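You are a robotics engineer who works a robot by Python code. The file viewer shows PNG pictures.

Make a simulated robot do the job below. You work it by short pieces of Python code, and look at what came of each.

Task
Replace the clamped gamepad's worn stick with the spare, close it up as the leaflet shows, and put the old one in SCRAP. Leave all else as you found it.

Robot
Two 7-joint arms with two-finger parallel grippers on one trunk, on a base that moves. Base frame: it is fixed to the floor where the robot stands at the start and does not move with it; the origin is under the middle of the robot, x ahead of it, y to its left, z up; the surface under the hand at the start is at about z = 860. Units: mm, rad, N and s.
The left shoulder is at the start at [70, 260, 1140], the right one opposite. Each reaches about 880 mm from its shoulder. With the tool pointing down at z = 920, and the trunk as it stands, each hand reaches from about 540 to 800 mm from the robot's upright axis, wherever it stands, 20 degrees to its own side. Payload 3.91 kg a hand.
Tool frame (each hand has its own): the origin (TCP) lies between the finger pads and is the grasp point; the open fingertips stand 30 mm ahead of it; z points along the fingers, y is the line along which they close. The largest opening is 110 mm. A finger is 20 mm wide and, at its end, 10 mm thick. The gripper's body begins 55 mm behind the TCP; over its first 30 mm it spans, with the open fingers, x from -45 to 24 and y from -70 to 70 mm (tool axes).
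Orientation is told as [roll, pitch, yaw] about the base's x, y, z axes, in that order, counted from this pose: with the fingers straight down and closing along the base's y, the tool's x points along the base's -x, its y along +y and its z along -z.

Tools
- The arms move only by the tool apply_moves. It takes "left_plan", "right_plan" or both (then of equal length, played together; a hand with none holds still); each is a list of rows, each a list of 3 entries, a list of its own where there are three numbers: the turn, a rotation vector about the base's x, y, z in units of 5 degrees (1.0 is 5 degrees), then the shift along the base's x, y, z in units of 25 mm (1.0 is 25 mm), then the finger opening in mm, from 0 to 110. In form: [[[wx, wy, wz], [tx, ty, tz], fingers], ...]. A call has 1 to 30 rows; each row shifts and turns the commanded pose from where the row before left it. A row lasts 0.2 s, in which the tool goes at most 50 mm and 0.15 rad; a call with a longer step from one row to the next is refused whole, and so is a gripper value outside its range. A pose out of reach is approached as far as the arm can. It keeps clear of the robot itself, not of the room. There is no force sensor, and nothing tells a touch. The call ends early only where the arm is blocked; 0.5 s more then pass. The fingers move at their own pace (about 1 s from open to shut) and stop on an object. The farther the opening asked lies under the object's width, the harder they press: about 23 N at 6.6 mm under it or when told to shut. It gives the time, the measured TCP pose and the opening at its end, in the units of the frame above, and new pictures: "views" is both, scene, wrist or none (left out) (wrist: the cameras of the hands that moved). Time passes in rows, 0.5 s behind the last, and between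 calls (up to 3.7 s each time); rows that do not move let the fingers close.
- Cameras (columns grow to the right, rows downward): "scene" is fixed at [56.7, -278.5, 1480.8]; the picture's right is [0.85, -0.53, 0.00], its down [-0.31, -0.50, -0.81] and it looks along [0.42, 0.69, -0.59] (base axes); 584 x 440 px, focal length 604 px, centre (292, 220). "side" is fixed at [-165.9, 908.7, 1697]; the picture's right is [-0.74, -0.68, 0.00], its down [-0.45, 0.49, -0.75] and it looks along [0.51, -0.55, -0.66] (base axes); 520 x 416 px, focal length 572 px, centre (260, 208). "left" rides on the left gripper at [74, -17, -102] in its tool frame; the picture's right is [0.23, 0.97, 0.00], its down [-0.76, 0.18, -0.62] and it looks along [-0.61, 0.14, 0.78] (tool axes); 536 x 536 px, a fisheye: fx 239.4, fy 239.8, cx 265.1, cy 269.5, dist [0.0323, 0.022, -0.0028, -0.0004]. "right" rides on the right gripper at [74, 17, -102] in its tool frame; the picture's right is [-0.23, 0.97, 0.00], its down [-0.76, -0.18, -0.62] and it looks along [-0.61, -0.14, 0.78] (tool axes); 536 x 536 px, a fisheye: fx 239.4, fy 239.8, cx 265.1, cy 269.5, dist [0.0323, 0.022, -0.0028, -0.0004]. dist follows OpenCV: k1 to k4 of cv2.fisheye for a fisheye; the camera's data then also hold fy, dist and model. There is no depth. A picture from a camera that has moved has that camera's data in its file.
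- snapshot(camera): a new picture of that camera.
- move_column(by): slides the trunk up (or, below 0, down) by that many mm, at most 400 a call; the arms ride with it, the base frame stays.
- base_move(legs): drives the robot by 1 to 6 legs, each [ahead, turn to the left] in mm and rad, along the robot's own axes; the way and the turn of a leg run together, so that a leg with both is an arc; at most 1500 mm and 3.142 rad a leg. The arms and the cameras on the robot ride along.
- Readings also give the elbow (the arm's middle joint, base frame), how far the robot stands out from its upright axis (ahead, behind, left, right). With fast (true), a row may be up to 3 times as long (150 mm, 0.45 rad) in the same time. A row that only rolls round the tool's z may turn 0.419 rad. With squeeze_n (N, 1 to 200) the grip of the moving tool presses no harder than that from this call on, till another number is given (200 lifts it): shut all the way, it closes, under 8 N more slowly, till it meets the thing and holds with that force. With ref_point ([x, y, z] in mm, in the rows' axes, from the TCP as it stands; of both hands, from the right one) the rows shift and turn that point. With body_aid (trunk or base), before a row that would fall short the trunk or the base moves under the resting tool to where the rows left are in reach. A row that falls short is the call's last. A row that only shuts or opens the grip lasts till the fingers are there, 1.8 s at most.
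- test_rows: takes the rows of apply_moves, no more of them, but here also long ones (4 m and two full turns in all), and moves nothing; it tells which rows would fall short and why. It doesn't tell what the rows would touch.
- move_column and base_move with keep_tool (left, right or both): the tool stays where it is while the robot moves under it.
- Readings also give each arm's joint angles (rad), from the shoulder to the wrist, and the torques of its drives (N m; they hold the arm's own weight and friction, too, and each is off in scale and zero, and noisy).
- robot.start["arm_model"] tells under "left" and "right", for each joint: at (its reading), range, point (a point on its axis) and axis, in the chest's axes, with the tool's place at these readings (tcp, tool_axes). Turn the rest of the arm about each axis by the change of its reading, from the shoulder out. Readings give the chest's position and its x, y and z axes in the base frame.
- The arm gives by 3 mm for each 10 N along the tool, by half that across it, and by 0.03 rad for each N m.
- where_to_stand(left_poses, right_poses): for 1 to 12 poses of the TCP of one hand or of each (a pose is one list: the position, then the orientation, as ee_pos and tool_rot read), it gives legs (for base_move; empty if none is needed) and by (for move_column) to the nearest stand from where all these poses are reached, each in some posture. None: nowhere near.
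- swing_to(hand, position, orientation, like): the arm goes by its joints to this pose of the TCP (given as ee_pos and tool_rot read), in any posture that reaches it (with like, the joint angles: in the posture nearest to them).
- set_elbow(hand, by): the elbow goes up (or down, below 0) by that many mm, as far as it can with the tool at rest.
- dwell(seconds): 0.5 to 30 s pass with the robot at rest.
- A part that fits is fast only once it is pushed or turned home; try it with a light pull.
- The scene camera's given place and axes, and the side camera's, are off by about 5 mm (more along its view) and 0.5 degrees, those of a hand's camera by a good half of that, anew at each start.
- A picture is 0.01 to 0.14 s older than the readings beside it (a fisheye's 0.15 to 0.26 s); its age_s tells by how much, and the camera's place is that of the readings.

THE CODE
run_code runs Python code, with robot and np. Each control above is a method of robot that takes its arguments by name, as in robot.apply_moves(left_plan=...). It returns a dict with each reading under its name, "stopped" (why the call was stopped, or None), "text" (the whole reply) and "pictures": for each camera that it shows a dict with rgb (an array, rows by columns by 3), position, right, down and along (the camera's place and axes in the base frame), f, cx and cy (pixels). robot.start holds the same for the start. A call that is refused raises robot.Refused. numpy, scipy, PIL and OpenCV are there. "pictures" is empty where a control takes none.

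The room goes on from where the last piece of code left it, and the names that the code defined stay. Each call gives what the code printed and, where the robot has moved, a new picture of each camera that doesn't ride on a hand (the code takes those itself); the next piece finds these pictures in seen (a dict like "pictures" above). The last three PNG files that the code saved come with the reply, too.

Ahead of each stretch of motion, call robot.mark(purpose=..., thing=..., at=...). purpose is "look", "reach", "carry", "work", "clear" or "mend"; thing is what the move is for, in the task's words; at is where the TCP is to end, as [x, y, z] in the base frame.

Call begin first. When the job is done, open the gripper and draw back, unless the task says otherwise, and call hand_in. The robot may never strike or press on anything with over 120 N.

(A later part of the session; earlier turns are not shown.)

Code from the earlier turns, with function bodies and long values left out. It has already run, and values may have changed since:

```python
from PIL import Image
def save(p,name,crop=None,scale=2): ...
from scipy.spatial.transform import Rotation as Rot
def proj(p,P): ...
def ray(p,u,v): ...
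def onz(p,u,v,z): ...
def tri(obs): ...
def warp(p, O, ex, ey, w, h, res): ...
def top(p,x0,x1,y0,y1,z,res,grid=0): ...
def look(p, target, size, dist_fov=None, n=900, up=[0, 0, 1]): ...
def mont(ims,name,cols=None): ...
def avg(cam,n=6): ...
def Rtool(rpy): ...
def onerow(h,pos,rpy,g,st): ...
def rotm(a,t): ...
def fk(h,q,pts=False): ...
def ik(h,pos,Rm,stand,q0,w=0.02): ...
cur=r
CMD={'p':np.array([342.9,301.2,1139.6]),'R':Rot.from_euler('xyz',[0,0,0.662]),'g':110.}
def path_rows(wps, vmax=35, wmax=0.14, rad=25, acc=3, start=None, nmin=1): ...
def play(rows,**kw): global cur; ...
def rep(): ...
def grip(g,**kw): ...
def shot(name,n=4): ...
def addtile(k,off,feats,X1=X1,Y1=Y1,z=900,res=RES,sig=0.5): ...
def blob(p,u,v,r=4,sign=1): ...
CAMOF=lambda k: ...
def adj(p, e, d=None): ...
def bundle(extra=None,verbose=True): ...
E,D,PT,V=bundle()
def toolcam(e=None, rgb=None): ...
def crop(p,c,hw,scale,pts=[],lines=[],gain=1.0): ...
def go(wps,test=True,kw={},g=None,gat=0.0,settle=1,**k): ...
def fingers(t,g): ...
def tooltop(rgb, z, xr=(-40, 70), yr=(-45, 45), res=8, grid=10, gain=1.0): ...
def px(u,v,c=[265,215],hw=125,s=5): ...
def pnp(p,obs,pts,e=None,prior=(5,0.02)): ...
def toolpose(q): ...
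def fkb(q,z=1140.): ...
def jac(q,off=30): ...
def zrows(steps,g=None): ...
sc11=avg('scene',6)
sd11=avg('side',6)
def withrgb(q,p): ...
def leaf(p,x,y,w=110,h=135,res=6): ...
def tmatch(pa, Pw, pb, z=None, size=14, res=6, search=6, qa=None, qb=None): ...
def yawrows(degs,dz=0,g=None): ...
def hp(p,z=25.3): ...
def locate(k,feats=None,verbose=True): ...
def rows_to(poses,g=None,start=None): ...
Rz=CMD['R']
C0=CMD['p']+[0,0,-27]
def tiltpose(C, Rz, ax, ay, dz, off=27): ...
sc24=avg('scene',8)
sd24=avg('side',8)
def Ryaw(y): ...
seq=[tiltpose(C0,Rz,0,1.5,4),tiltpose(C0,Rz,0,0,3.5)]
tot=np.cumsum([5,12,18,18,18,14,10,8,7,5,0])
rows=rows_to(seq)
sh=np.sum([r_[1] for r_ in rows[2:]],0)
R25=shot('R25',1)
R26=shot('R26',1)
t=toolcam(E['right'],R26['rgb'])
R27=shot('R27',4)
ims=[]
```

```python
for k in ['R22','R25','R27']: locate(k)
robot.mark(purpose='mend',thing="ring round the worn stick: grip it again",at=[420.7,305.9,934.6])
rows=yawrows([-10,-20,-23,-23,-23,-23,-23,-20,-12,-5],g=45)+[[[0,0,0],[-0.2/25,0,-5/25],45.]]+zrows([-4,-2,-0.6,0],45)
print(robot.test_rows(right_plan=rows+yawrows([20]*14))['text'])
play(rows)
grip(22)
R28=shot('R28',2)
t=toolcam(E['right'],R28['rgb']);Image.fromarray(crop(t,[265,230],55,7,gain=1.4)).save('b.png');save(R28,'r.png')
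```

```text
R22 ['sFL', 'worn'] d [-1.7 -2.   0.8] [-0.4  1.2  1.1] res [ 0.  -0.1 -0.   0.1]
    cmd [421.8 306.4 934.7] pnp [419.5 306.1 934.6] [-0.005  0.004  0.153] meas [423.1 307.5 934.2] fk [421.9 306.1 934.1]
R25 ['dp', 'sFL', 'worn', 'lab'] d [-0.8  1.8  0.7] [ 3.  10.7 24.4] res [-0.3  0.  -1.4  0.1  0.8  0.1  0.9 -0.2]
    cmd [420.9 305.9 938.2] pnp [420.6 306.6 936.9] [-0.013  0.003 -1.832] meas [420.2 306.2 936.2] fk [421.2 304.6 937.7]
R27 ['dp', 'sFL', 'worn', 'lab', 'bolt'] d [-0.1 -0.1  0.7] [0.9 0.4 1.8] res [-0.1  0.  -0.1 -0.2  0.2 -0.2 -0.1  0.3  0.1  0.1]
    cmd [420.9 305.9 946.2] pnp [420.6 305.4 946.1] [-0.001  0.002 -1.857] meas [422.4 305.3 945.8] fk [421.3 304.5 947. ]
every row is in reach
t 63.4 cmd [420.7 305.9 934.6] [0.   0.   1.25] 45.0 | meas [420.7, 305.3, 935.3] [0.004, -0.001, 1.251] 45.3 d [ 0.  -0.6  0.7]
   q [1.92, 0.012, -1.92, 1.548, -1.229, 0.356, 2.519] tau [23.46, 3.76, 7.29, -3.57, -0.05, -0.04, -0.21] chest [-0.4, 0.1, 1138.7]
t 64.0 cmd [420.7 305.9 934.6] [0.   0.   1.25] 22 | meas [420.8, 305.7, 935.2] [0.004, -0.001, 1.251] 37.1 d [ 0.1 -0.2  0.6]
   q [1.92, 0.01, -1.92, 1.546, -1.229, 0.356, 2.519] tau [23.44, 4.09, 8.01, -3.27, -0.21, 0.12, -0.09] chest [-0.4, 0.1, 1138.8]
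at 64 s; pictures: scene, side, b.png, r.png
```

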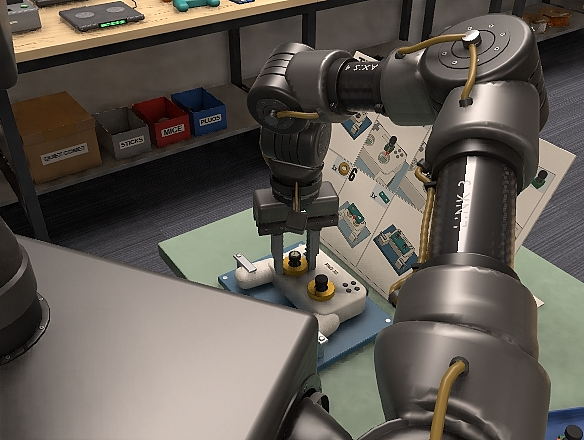

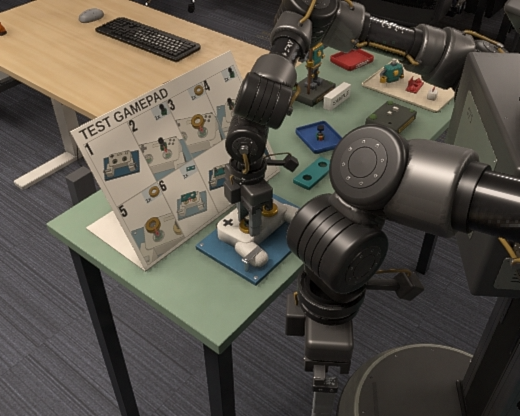

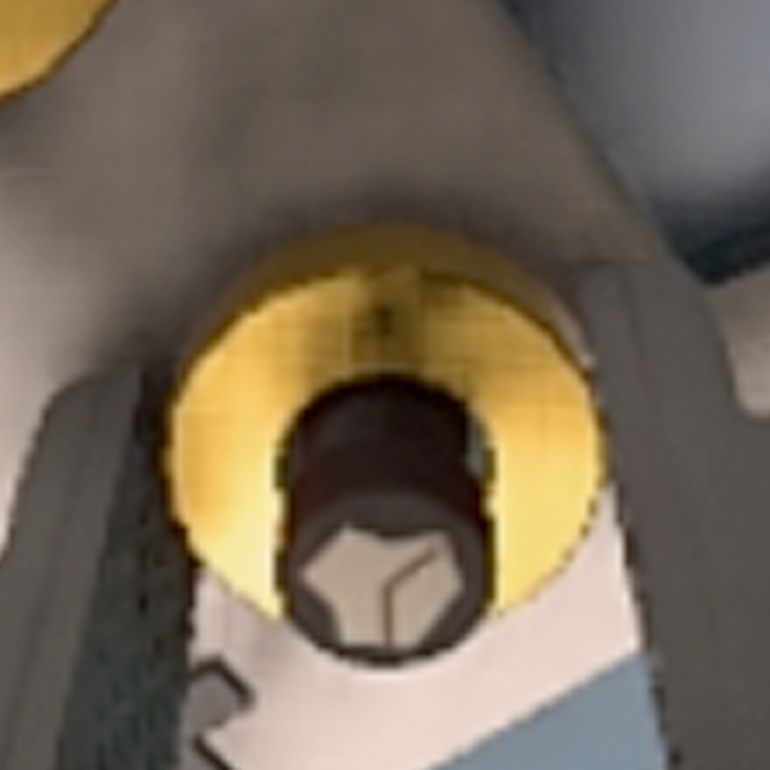

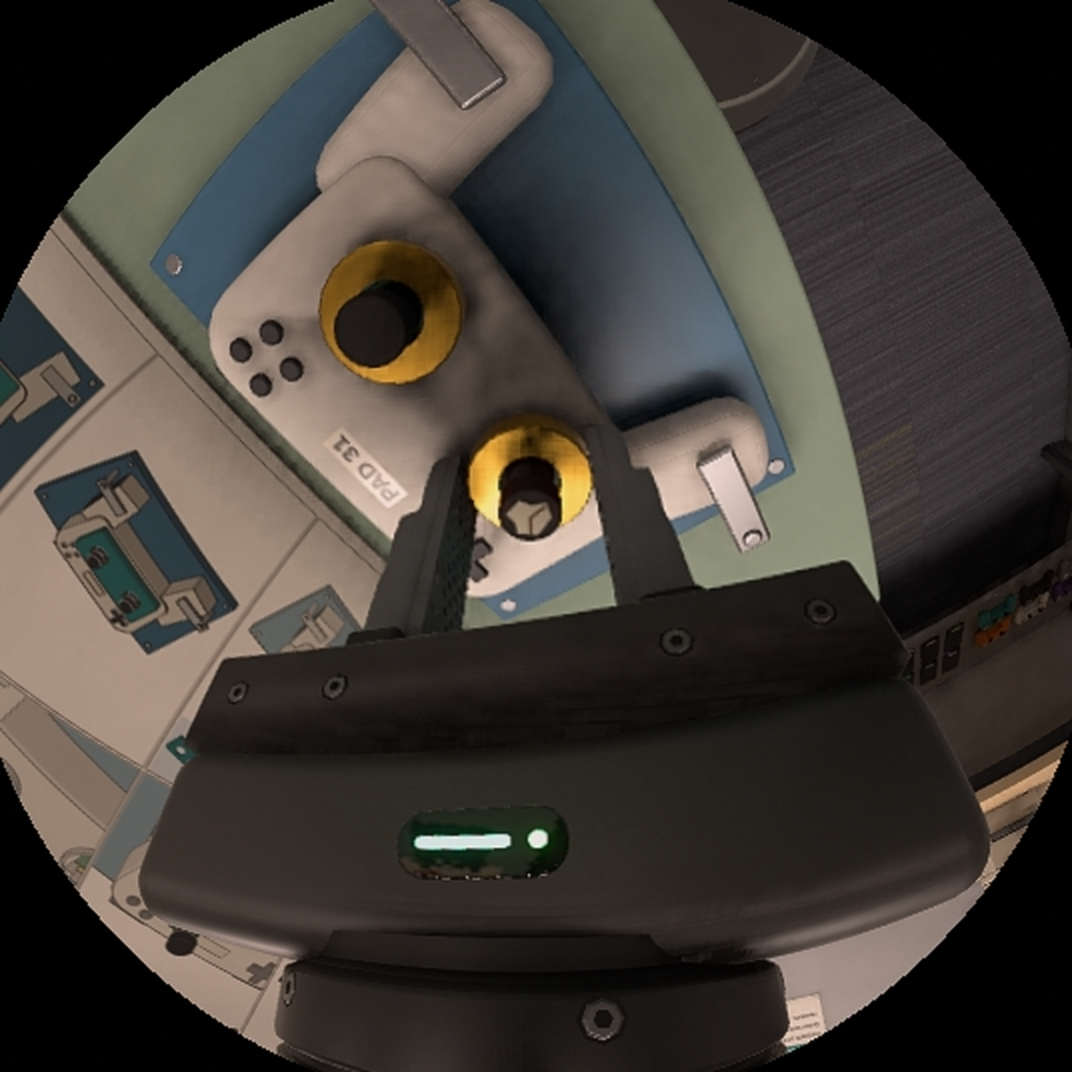

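```python
robot.mark(purpose='work',thing="ring round the worn stick: pull it off",at=[420.7,305.9,942])
play(zrows([3,2.5,1.5,0,0]))
R29=shot('R29',1)
ims=[]
for p in [R28,R29]:
    t=toolcam(E['right'],p['rgb']);ims.append(crop(t,[265,230],55,7,gain=1.4))
mont(ims,'b.png')
```

```text
t 65.1 cmd [420.7 305.9 941.6] [0.   0.   1.25] 22.0 | meas [420.9, 305.8, 935.2] [0.005, 0.005, 1.254] 37.1 d [ 0.2 -0.1 -6.4]
   q [1.92, 0.01, -1.918, 1.546, -1.232, 0.363, 2.515] tau [32.46, 6.87, 10.91, -6.25, -0.72, -0.46, -0.22] chest [0.9, 0.6, 1139.3]
at 65 s; pictures: scene, side, b.png
```

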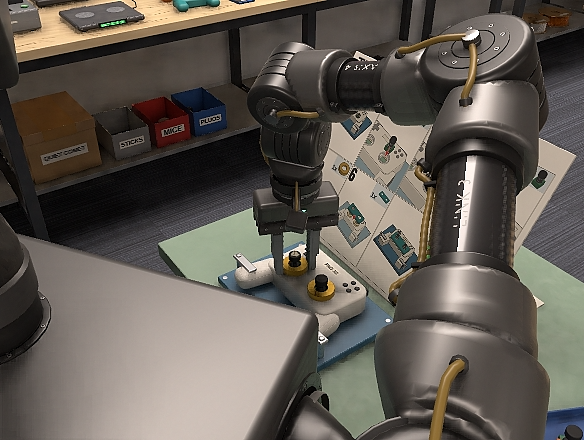

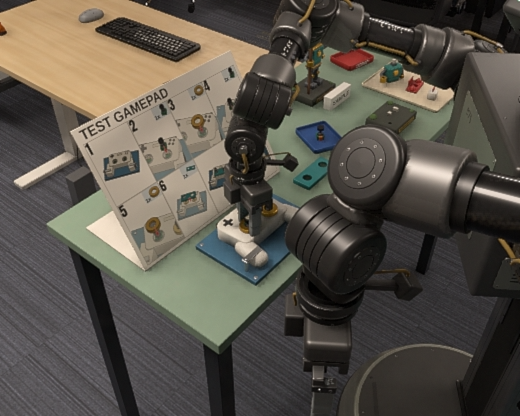

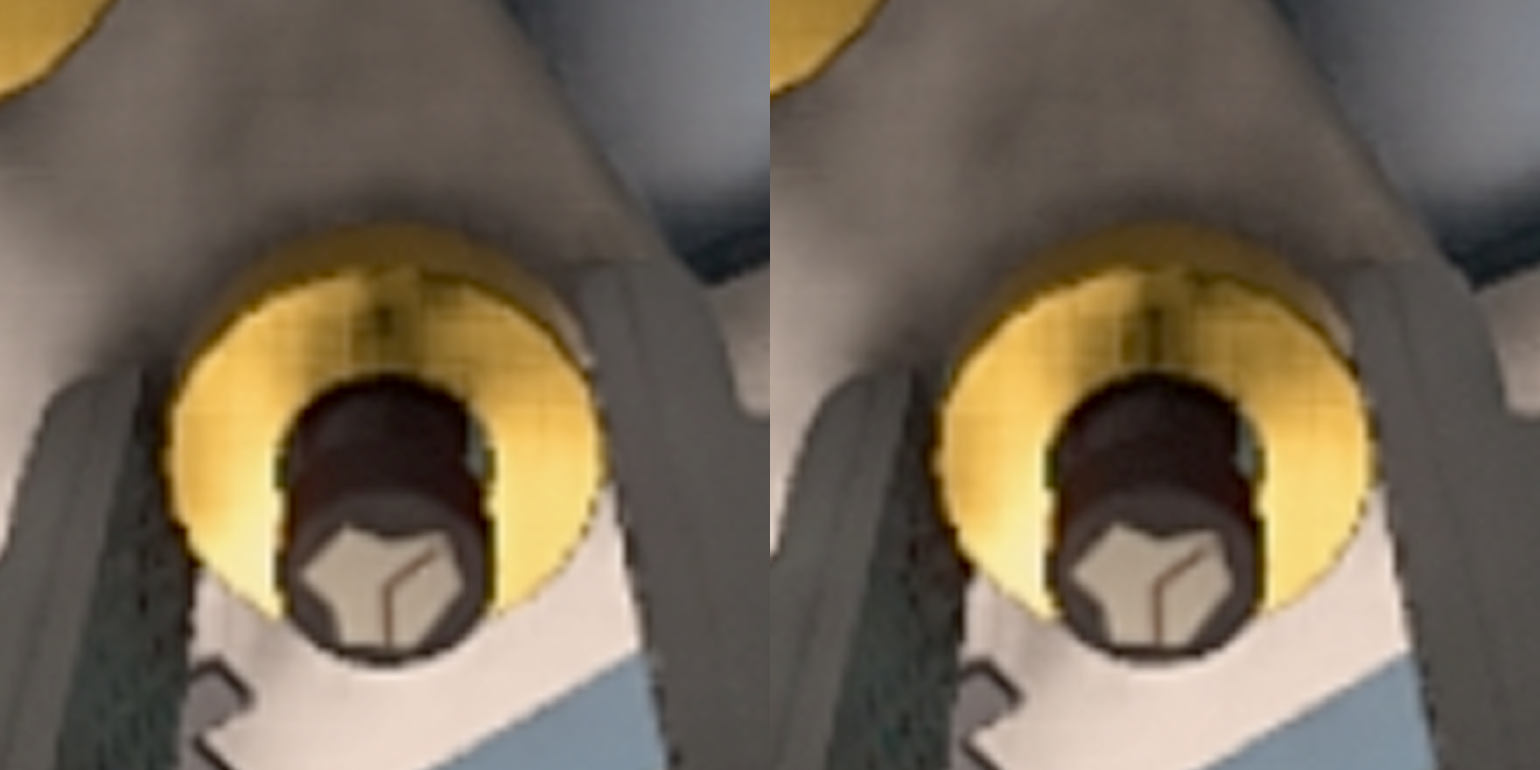

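```python
play(zrows([1,1,0,0]))
if CMD['p'][2]-cur['right_ee_pos'][2]>6.5 :
    R30=shot('R30',1)
else: R30=shot('R30',1)
ims=[]
for p in [R29,R30]:
    t=toolcam(E['right'],p['rgb']);ims.append(crop(t,[265,230],55,7,gain=1.4))
mont(ims,'b.png')
```

```text
t 66.1 cmd [420.7 305.9 943.6] [0.   0.   1.25] 22.0 | meas [421.7, 306.3, 938.9] [0.005, 0.001, 1.257] 37.1 d [ 1.   0.4 -4.7]
   q [1.927, 0.012, -1.915, 1.548, -1.236, 0.367, 2.515] tau [30.27, 7.0, 10.11, -4.48, -0.92, -0.13, -0.1] chest [0.7, 0.5, 1139.5]
at 66 s; pictures: scene, side, b.png
```

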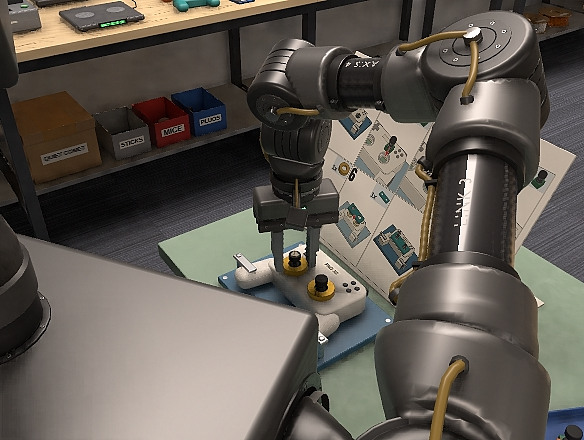

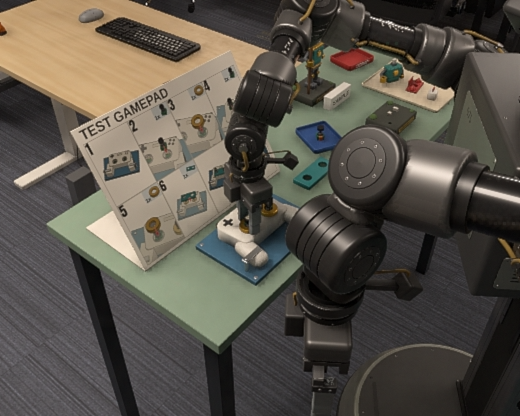

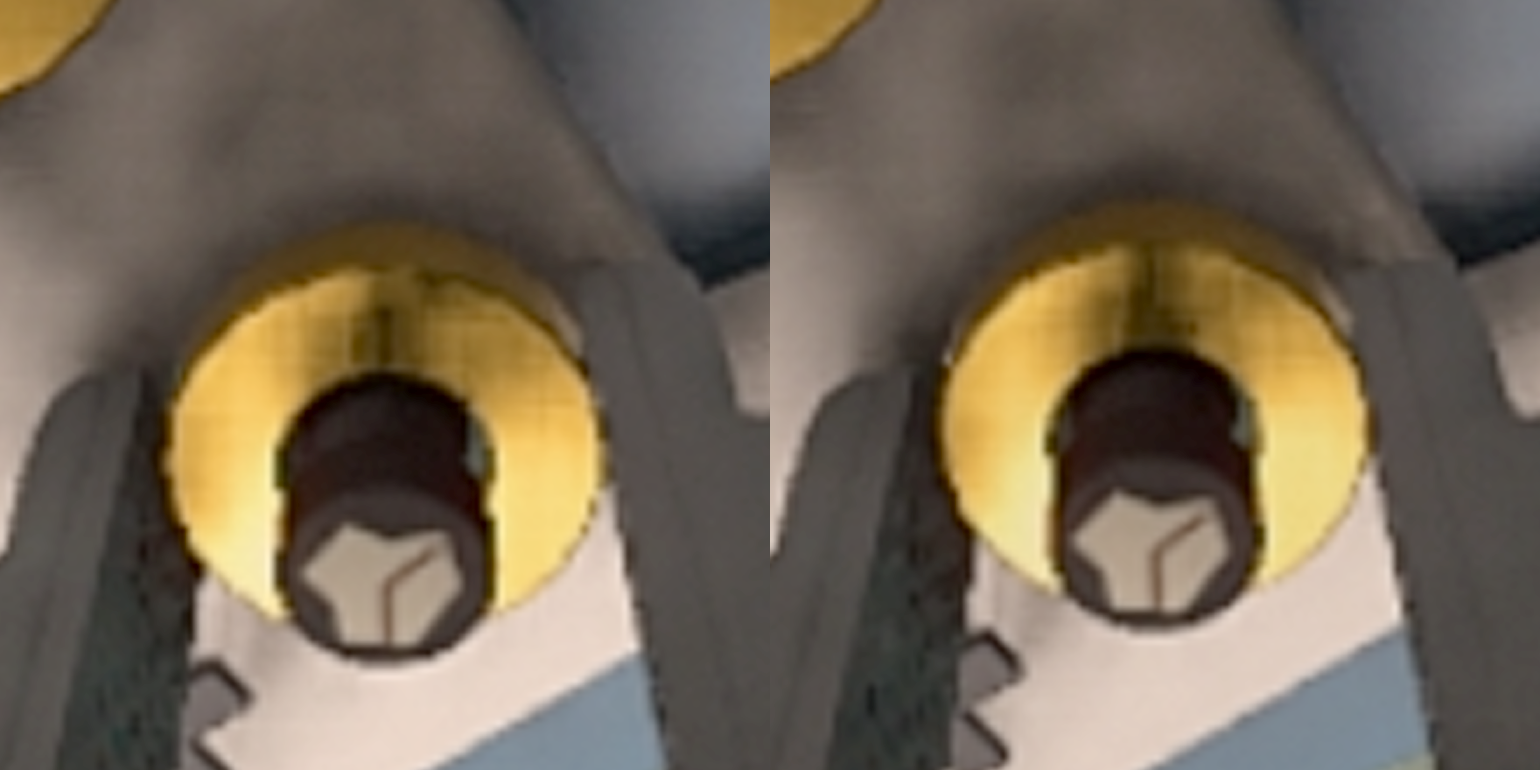

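```python
robot.mark(purpose='work',thing="ring round the worn stick: turn it loose",at=[421,307,941])
CR=np.array([421.0,307.0])
YAW=1.25-2*np.pi
def turnseq(y0,degs,z,e=1.15):
    out=[]
    for a in np.cumsum(degs):
        y=y0+np.radians(a);out.append((np.r_[CR+e*np.array([-np.cos(y),-np.sin(y)]),z],Ryaw(y)))
    return out,y
seq,YAW2=turnseq(YAW,[0,0,4]+[8.5]*16+[5,0],941.0)
play(rows_to(seq));YAW=YAW2
R31=shot('R31',2)
ims=[]
for p in [R30,R31]:
    t=toolcam(E['right'],p['rgb']);ims.append(crop(t,[265,230],55,7,gain=1.4))
mont(ims,'b.png')
```

```text
t 70.5 cmd [421.9 307.7 941. ] [ 0.     0.    -2.502] 22.0 | meas [422.1, 307.6, 941.2] [0.0, -0.004, -2.5] 37.1 d [ 0.2 -0.1  0.2]
   q [2.122, -0.087, -2.26, 1.606, -0.813, 0.527, 0.152] tau [24.74, 6.37, 6.39, -5.55, -0.2, -0.11, -0.24] chest [0.8, 0.4, 1139.0]
at 71 s; pictures: scene, side, b.png
```

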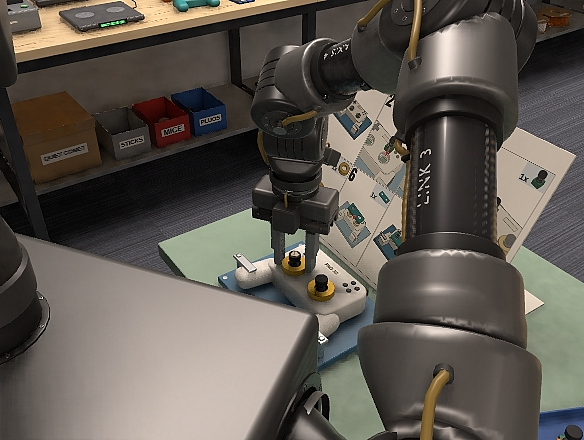

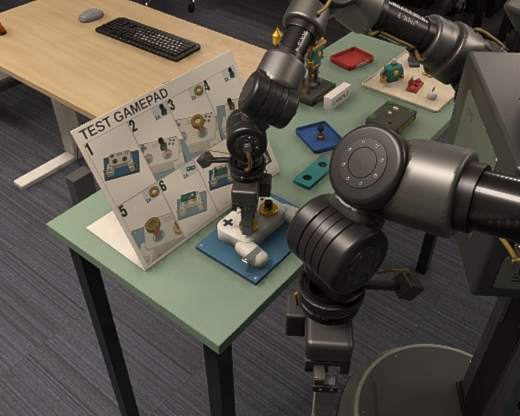

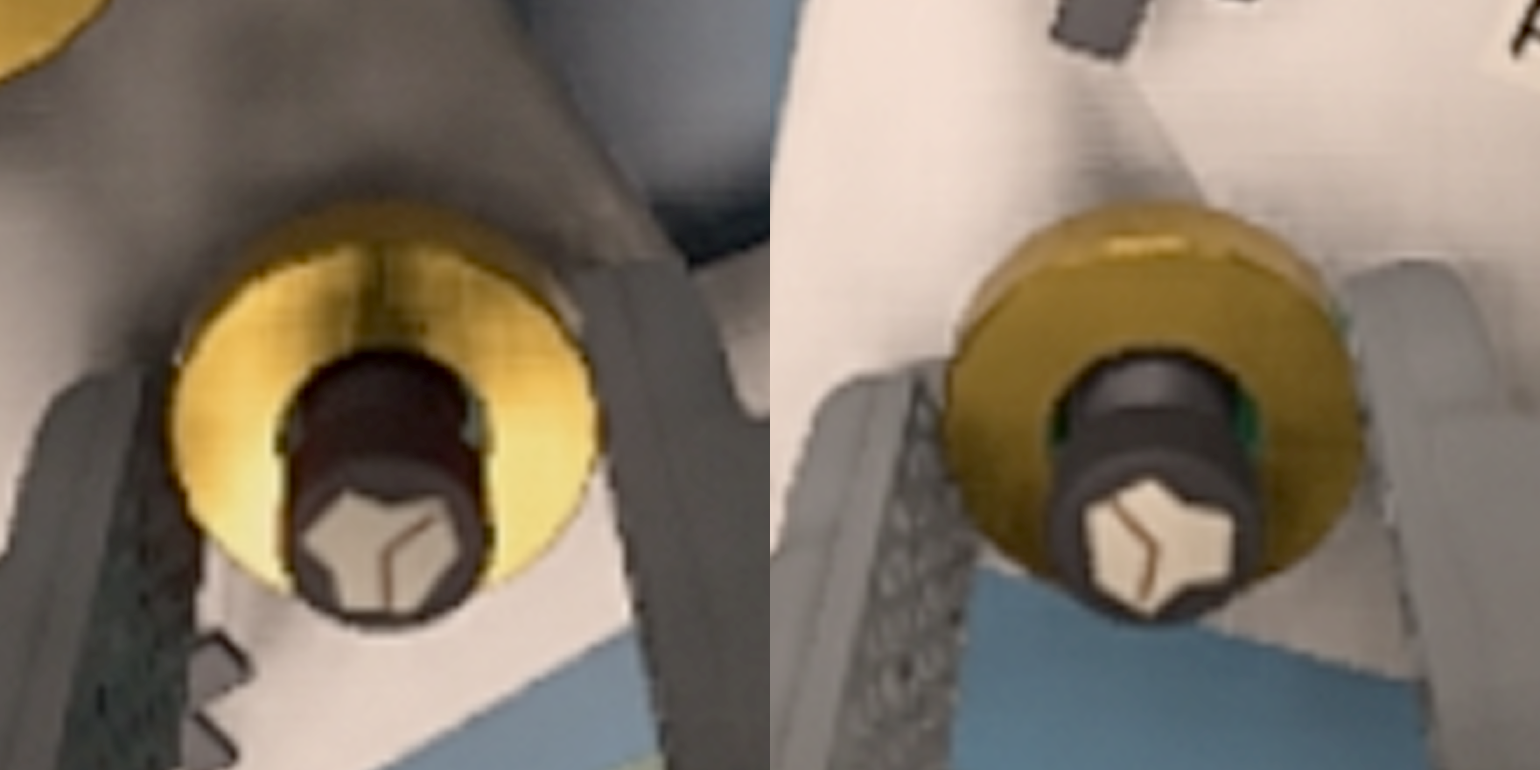

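```python
play(zrows([1.5,1,0,0]))
R32=shot('R32',2)
ims=[]
for p in [R31,R32]:
    t=toolcam(E['right'],p['rgb']);ims.append(crop(t,[265,230],55,7,gain=1.4))
mont(ims,'b.png')
```

```text
t 71.4 cmd [421.9 307.7 943.5] [ 0.     0.    -2.502] 22.0 | meas [422.2, 307.7, 941.3] [0.003, -0.009, -2.498] 37.1 d [ 0.3  0.  -2.2]
   q [2.121, -0.087, -2.26, 1.602, -0.815, 0.534, 0.15] tau [27.96, 8.18, 7.45, -7.42, -0.08, -0.77, -0.15] chest [1.1, 0.6, 1138.9]
at 71 s; pictures: scene, side, b.png
```

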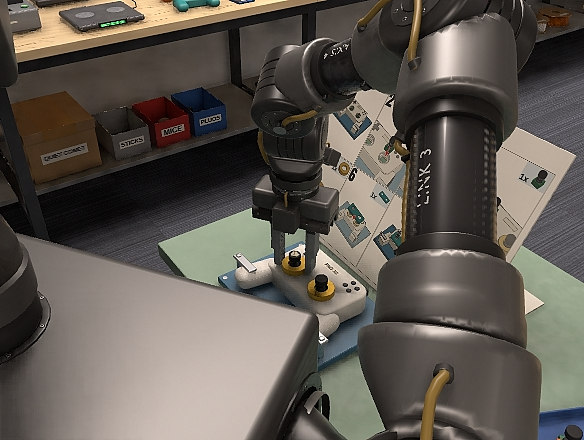

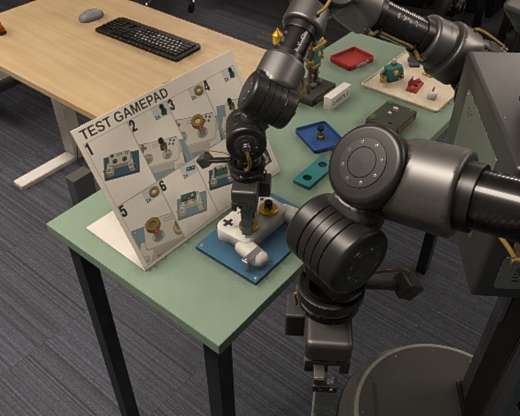

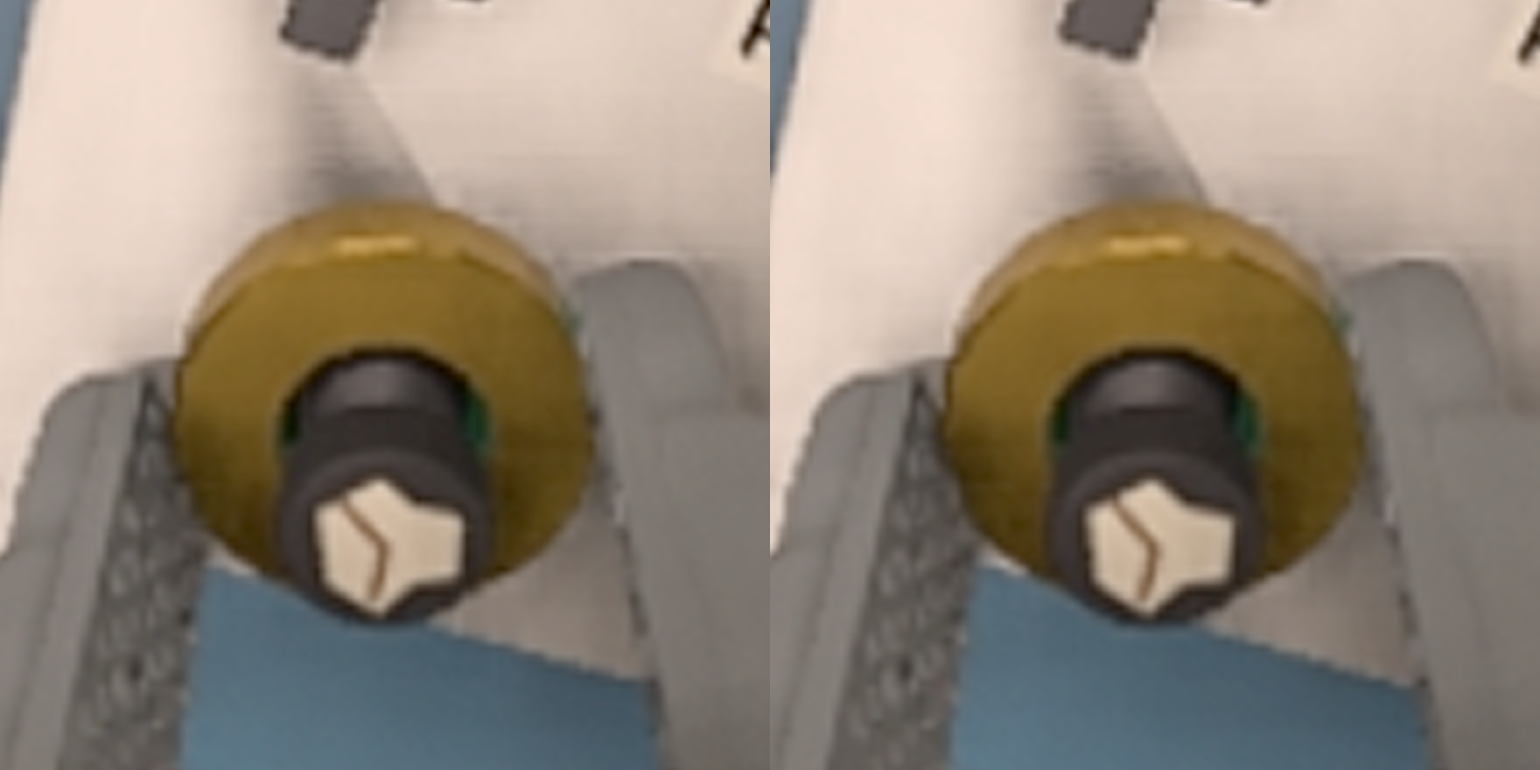

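```python
seq,YAW2=turnseq(YAW,[4]+[8.5]*18+[5,0,0],943.3)
rows=rows_to(seq);print(robot.test_rows(right_plan=rows)['text'])
play(rows);YAW=YAW2
R33=shot('R33',2)
ims=[]
for p in [R32,R33]:
    t=toolcam(E['right'],p['rgb']);ims.append(crop(t,[265,230],55,7,gain=1.4))
mont(ims,'b.png')
```

```text
every row is in reach
t 75.9 cmd [419.9 306.6 943.3] [0.    0.    0.325] 22.0 | meas [420.1, 306.8, 941.6] [-0.003, 0.0, 0.33] 37.1 d [ 0.2  0.2 -1.7]
   q [2.133, -0.093, -2.267, 1.614, -0.801, 0.529, -2.665] tau [26.53, 6.51, 8.64, -5.57, 0.73, 0.12, -0.24] chest [2.0, 0.8, 1141.2]
at 76 s; pictures: scene, side, b.png
```

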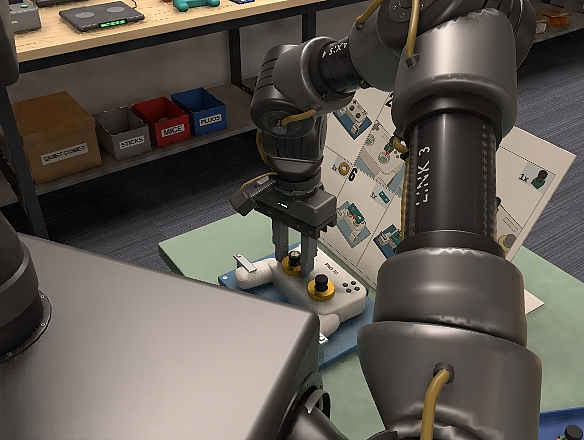

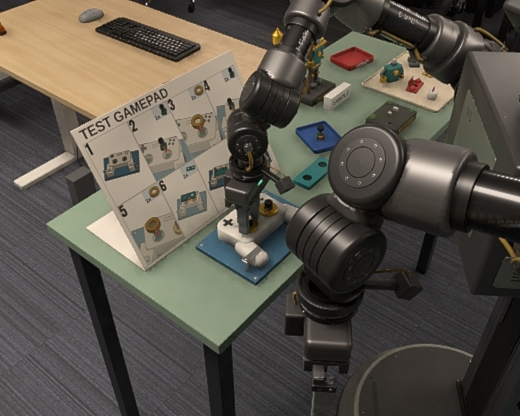

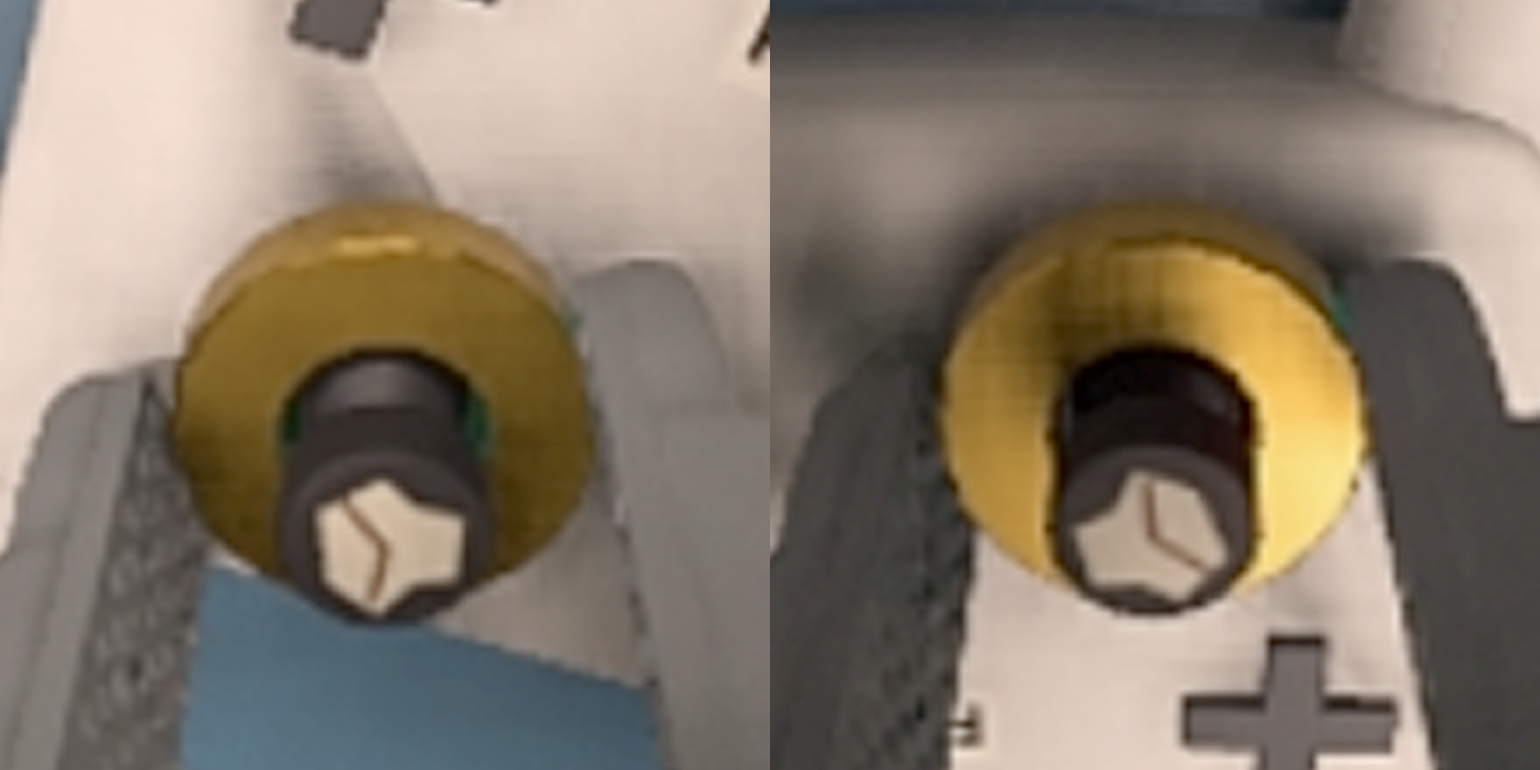

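```python
sc33=avg('scene',6);sd33=avg('side',6)
mont([crop(p,[295,266],18,18,gain=1.2) for p in [sc11,sc24,sc33]]+[crop(p,[248,225],18,18,gain=1.2) for p in [sd11,sd24,sd33]],'a.png',3)
def yel(p): a=p['rgb'].astype(float);return (a[...,0]-a[...,2])/(a.sum(2)+30)
for p in [sc11,sc24,sc33]:
    Y=yel(p)
    print([round(float(np.interp(-0.15,-Y[272:281,u],np.arange(272,281))),2) for u in range(286,296)], Y[270:280,291].round(2))
```

```text
[274.31, 274.79, 275.35, 275.56, 275.75, 275.79, 275.9, 276.17, 276.48, 276.28] [0.28 0.45 0.33 0.34 0.35 0.3  0.11 0.06 0.06 0.05]
[273.96, 274.72, 274.81, 275.46, 275.77, 275.79, 275.87, 275.89, 275.89, 275.91] [0.37 0.4  0.32 0.33 0.33 0.3  0.11 0.06 0.05 0.05]
[273.77, 274.25, 274.71, 274.89, 275.53, 275.46, 275.63, 275.66, 275.8, 275.84] [0.43 0.3  0.33 0.33 0.31 0.21 0.08 0.05 0.05 0.05]
at 76 s; pictures: a.png
```

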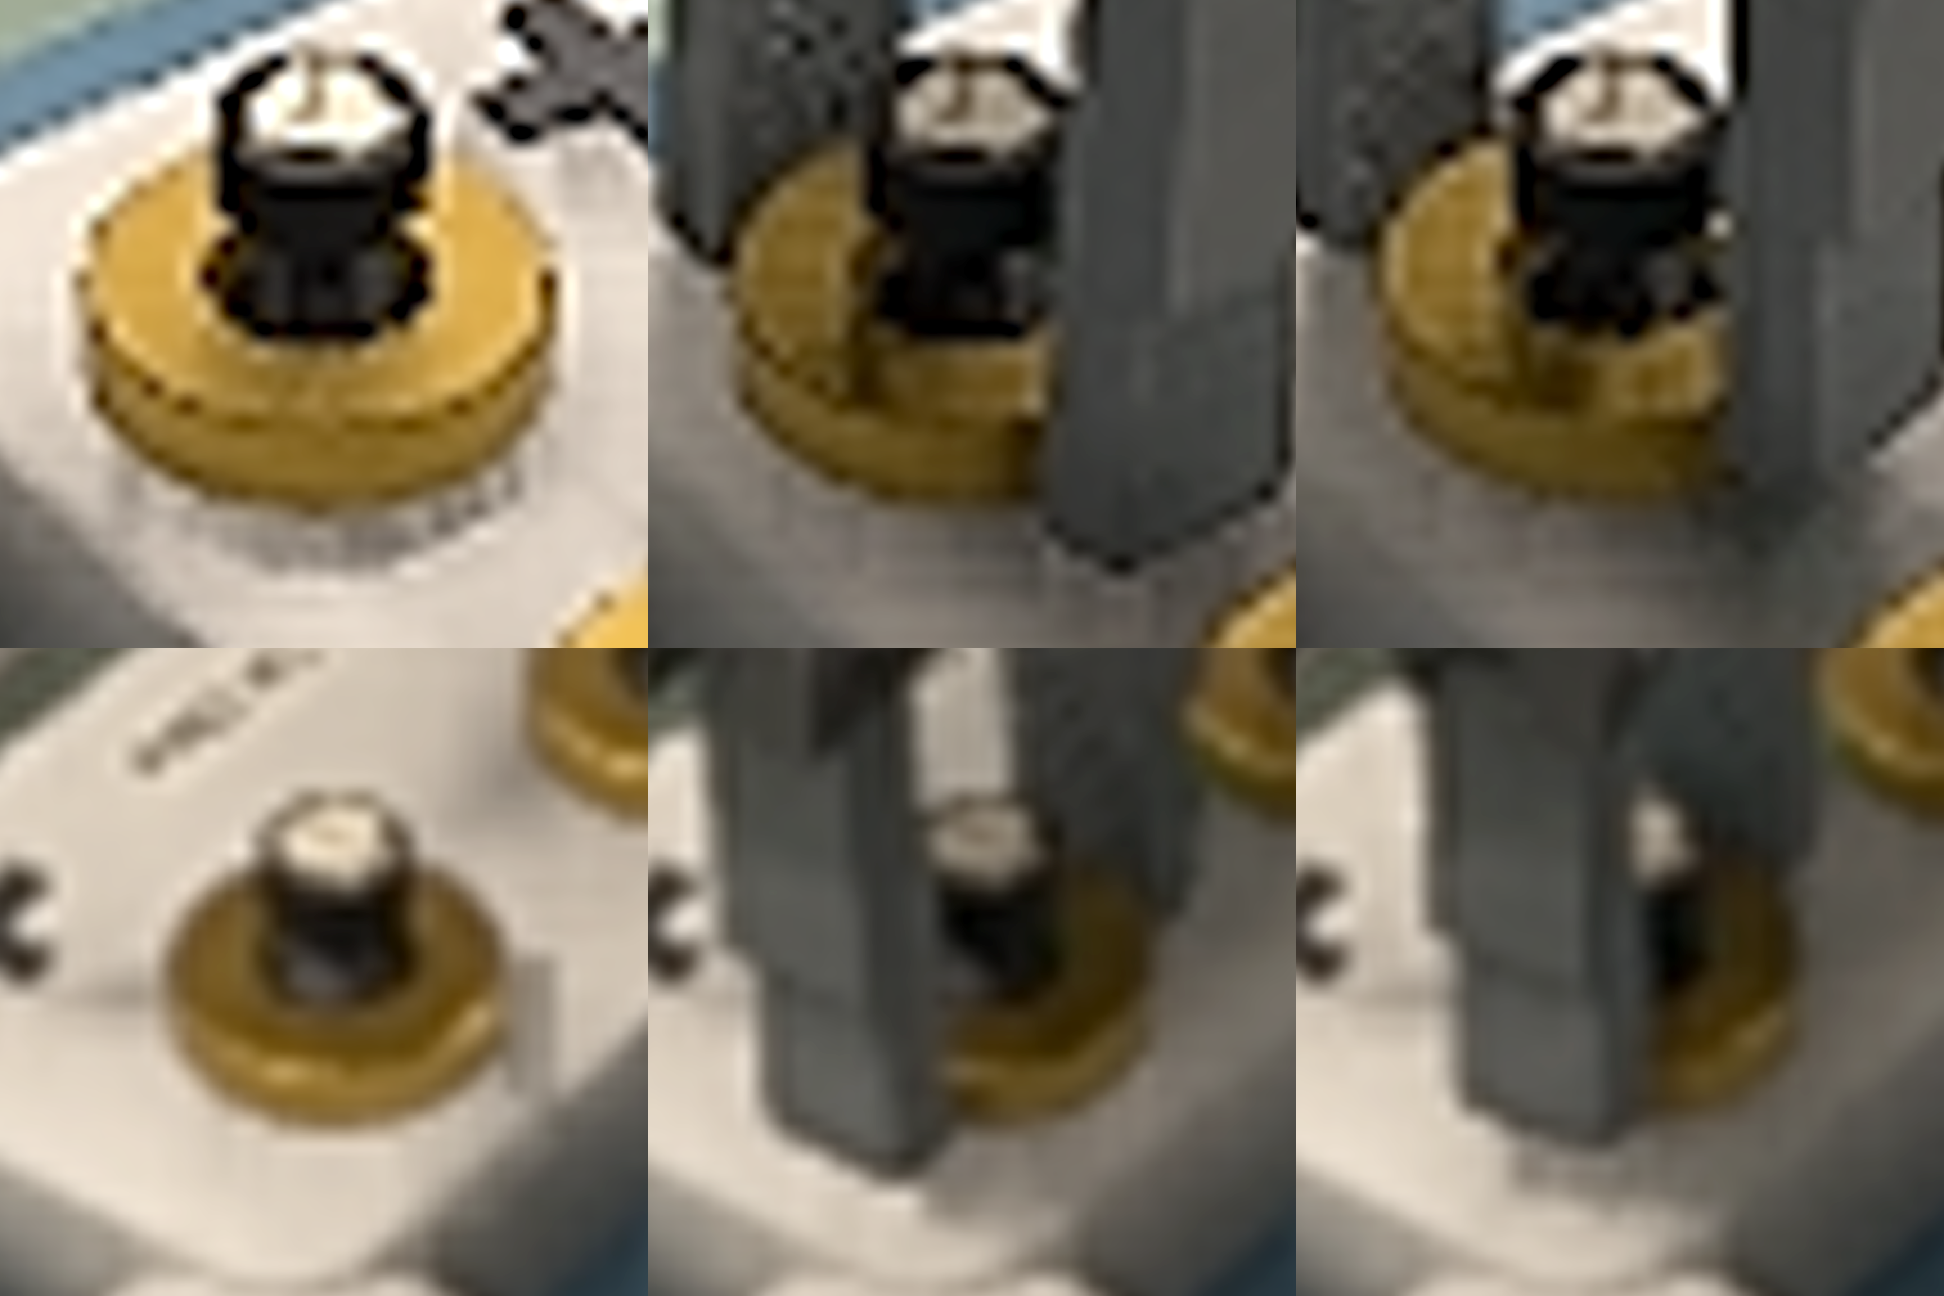

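```python
robot.mark(purpose='work',thing="ring round the worn stick: unscrew it",at=[420.9,306.9,936])
CR=np.array([420.9,306.9])
def wind(total,target,g=45,pre=2):
    # open, roll back by total degrees, and end at target
    d=(np.array(target,float)-CMD['p'])/25;s=np.sign(total);T=abs(total)
    n=int(np.ceil((T-8-16-16-8-3)/23.5));mid=(T-8-16-16-8-3)/n
    rows=[[[0,0,0],[0,0,0],float(g)]]*pre
    rows+=[[[0,0,s*8/5],[float(d[0]),float(d[1]),float(d[2]*0.3)],float(g)]]+yawrows([s*16]+[s*mid]*n+[s*16],g=g)
    rows+=[[[0,0,s*8/5],[0,0,float(d[2]*0.45)],float(g)],[[0,0,s*3/5],[0,0,float(d[2]*0.25)],float(g)]]
    return rows
rows=wind(-310,[420.9,306.9,935.2])
print(robot.test_rows(right_plan=rows)['text'])
play(rows);YAW-=np.radians(310)
grip(22)
R34=shot('R34',1)
t=toolcam(E['right'],R34['rgb']);Image.fromarray(crop(t,[265,230],55,7,gain=1.4)).save('b.png')
```

```text
every row is in reach
t 80.5 cmd [420.9 306.9 935.2] [0.    0.    1.198] 45.0 | meas [422.4, 306.1, 935.2] [-0.003, 0.001, 1.2] 45.1 d [ 1.5 -0.8  0. ]
   q [1.908, 0.007, -1.908, 1.538, -1.251, 0.346, 2.562] tau [23.5, 4.31, 8.05, -3.55, -0.26, -0.05, -0.16] chest [-0.4, 0.7, 1141.9]
t 81.3 cmd [420.9 306.9 935.2] [0.    0.    1.198] 22 | meas [420.6, 306.8, 935.2] [-0.003, 0.001, 1.2] 38.0 d [-0.3 -0.1  0. ]
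   q [1.909, 0.005, -1.908, 1.536, -1.251, 0.349, 2.562] tau [23.88, 4.03, 8.08, -3.61, -0.09, -0.1, -0.22] chest [-0.3, 0.8, 1141.9]
at 81 s; pictures: scene, side, b.png
```

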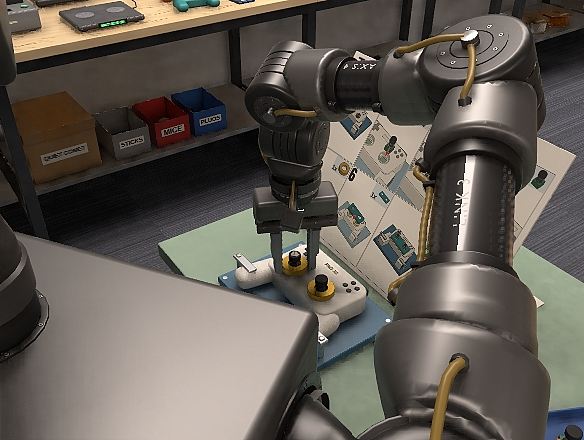

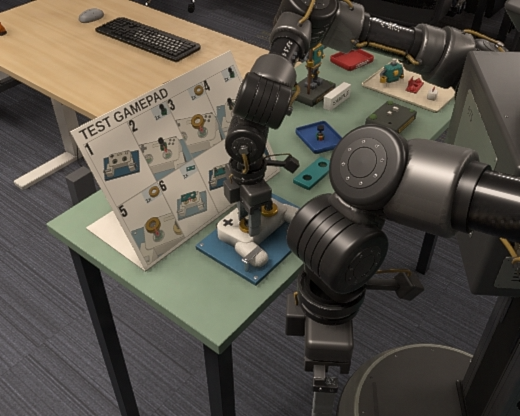

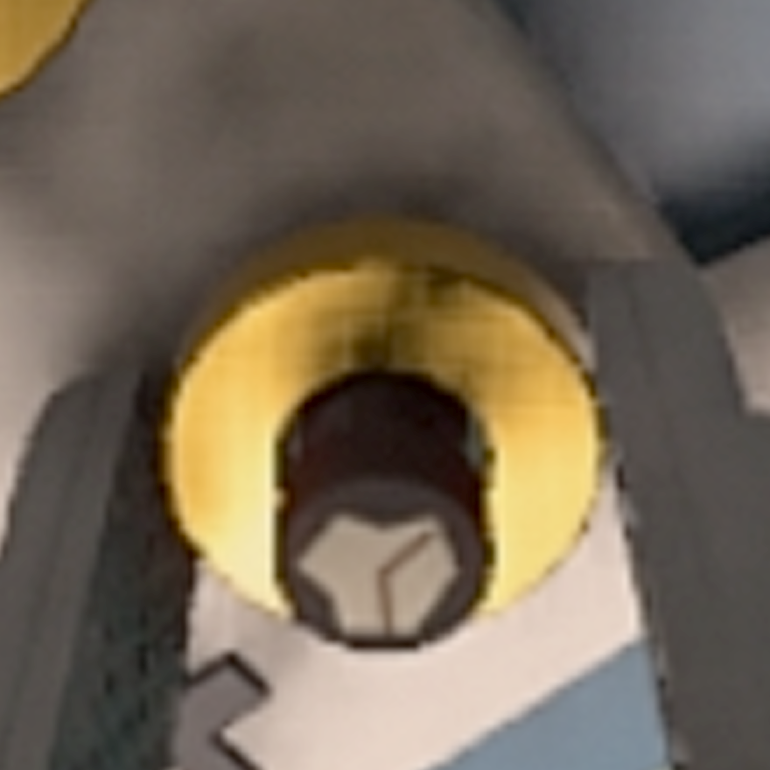

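```python
def screw(total,dz0,dz1):
    s=np.sign(total);T=abs(total);n=int(np.ceil((T-16)/21));mid=(T-16)/n
    return [[[0,0,s*8/5],[0,0,dz0/25],CMD['g']]]+yawrows([s*mid]*n)+[[[0,0,s*8/5],[0,0,dz1/25],CMD['g']]]
TURN=287
play(screw(150,2.5,1.0)+zrows([0,0]));YAW+=np.radians(150);TURN+=150
R35=shot('R35',1)
ims=[]
for p in [R34,R35]:
    t=toolcam(E['right'],p['rgb']);ims.append(crop(t,[265,230],55,7,gain=1.4))
mont(ims,'b.png')
```

```text
t 83.6 cmd [420.9 306.9 938.7] [ 0.     0.    -2.468] 22.0 | meas [421.4, 307.1, 935.6] [0.005, 0.0, -2.463] 38.1 d [ 0.5  0.2 -3.1]
   q [2.107, -0.082, -2.238, 1.606, -0.846, 0.51, 0.106] tau [25.83, 6.09, 8.2, -5.48, 0.48, 0.38, -0.23] chest [1.2, 0.2, 1141.3]
at 84 s; pictures: scene, side, b.png
```

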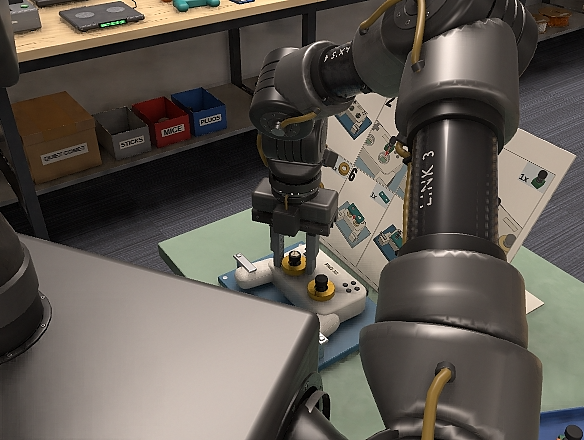

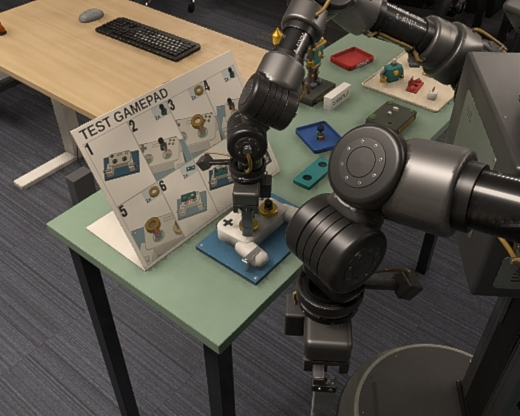

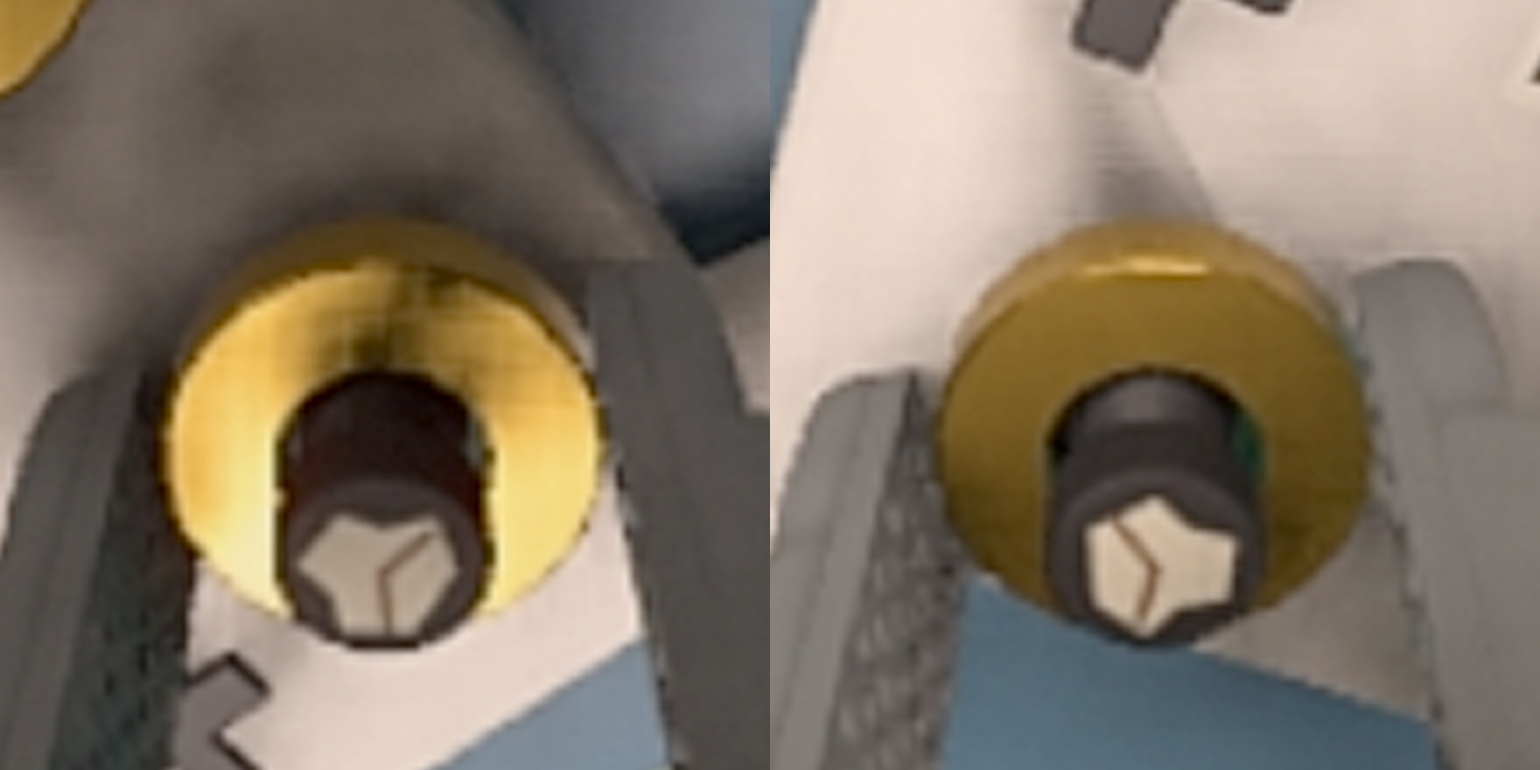

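```python
play(screw(160,0.4,0.5)+zrows([0,0]));YAW+=np.radians(160);TURN+=160
R36=shot('R36',1)
ims=[]
for p in [R35,R36]:
    t=toolcam(E['right'],p['rgb']);ims.append(crop(t,[265,230],55,7,gain=1.4))
mont(ims,'b.png')
```

```text
t 85.9 cmd [420.9 306.9 939.6] [0.    0.    0.325] 22.0 | meas [421.3, 307.1, 937.2] [0.0, -0.003, 0.329] 38.3 d [ 0.4  0.2 -2.4]
   q [2.147, -0.106, -2.311, 1.625, -0.738, 0.532, -2.639] tau [24.54, 7.35, 6.67, -5.27, -0.1, 0.18, -0.16] chest [0.9, 0.4, 1141.7]
at 86 s; pictures: scene, side, b.png
```

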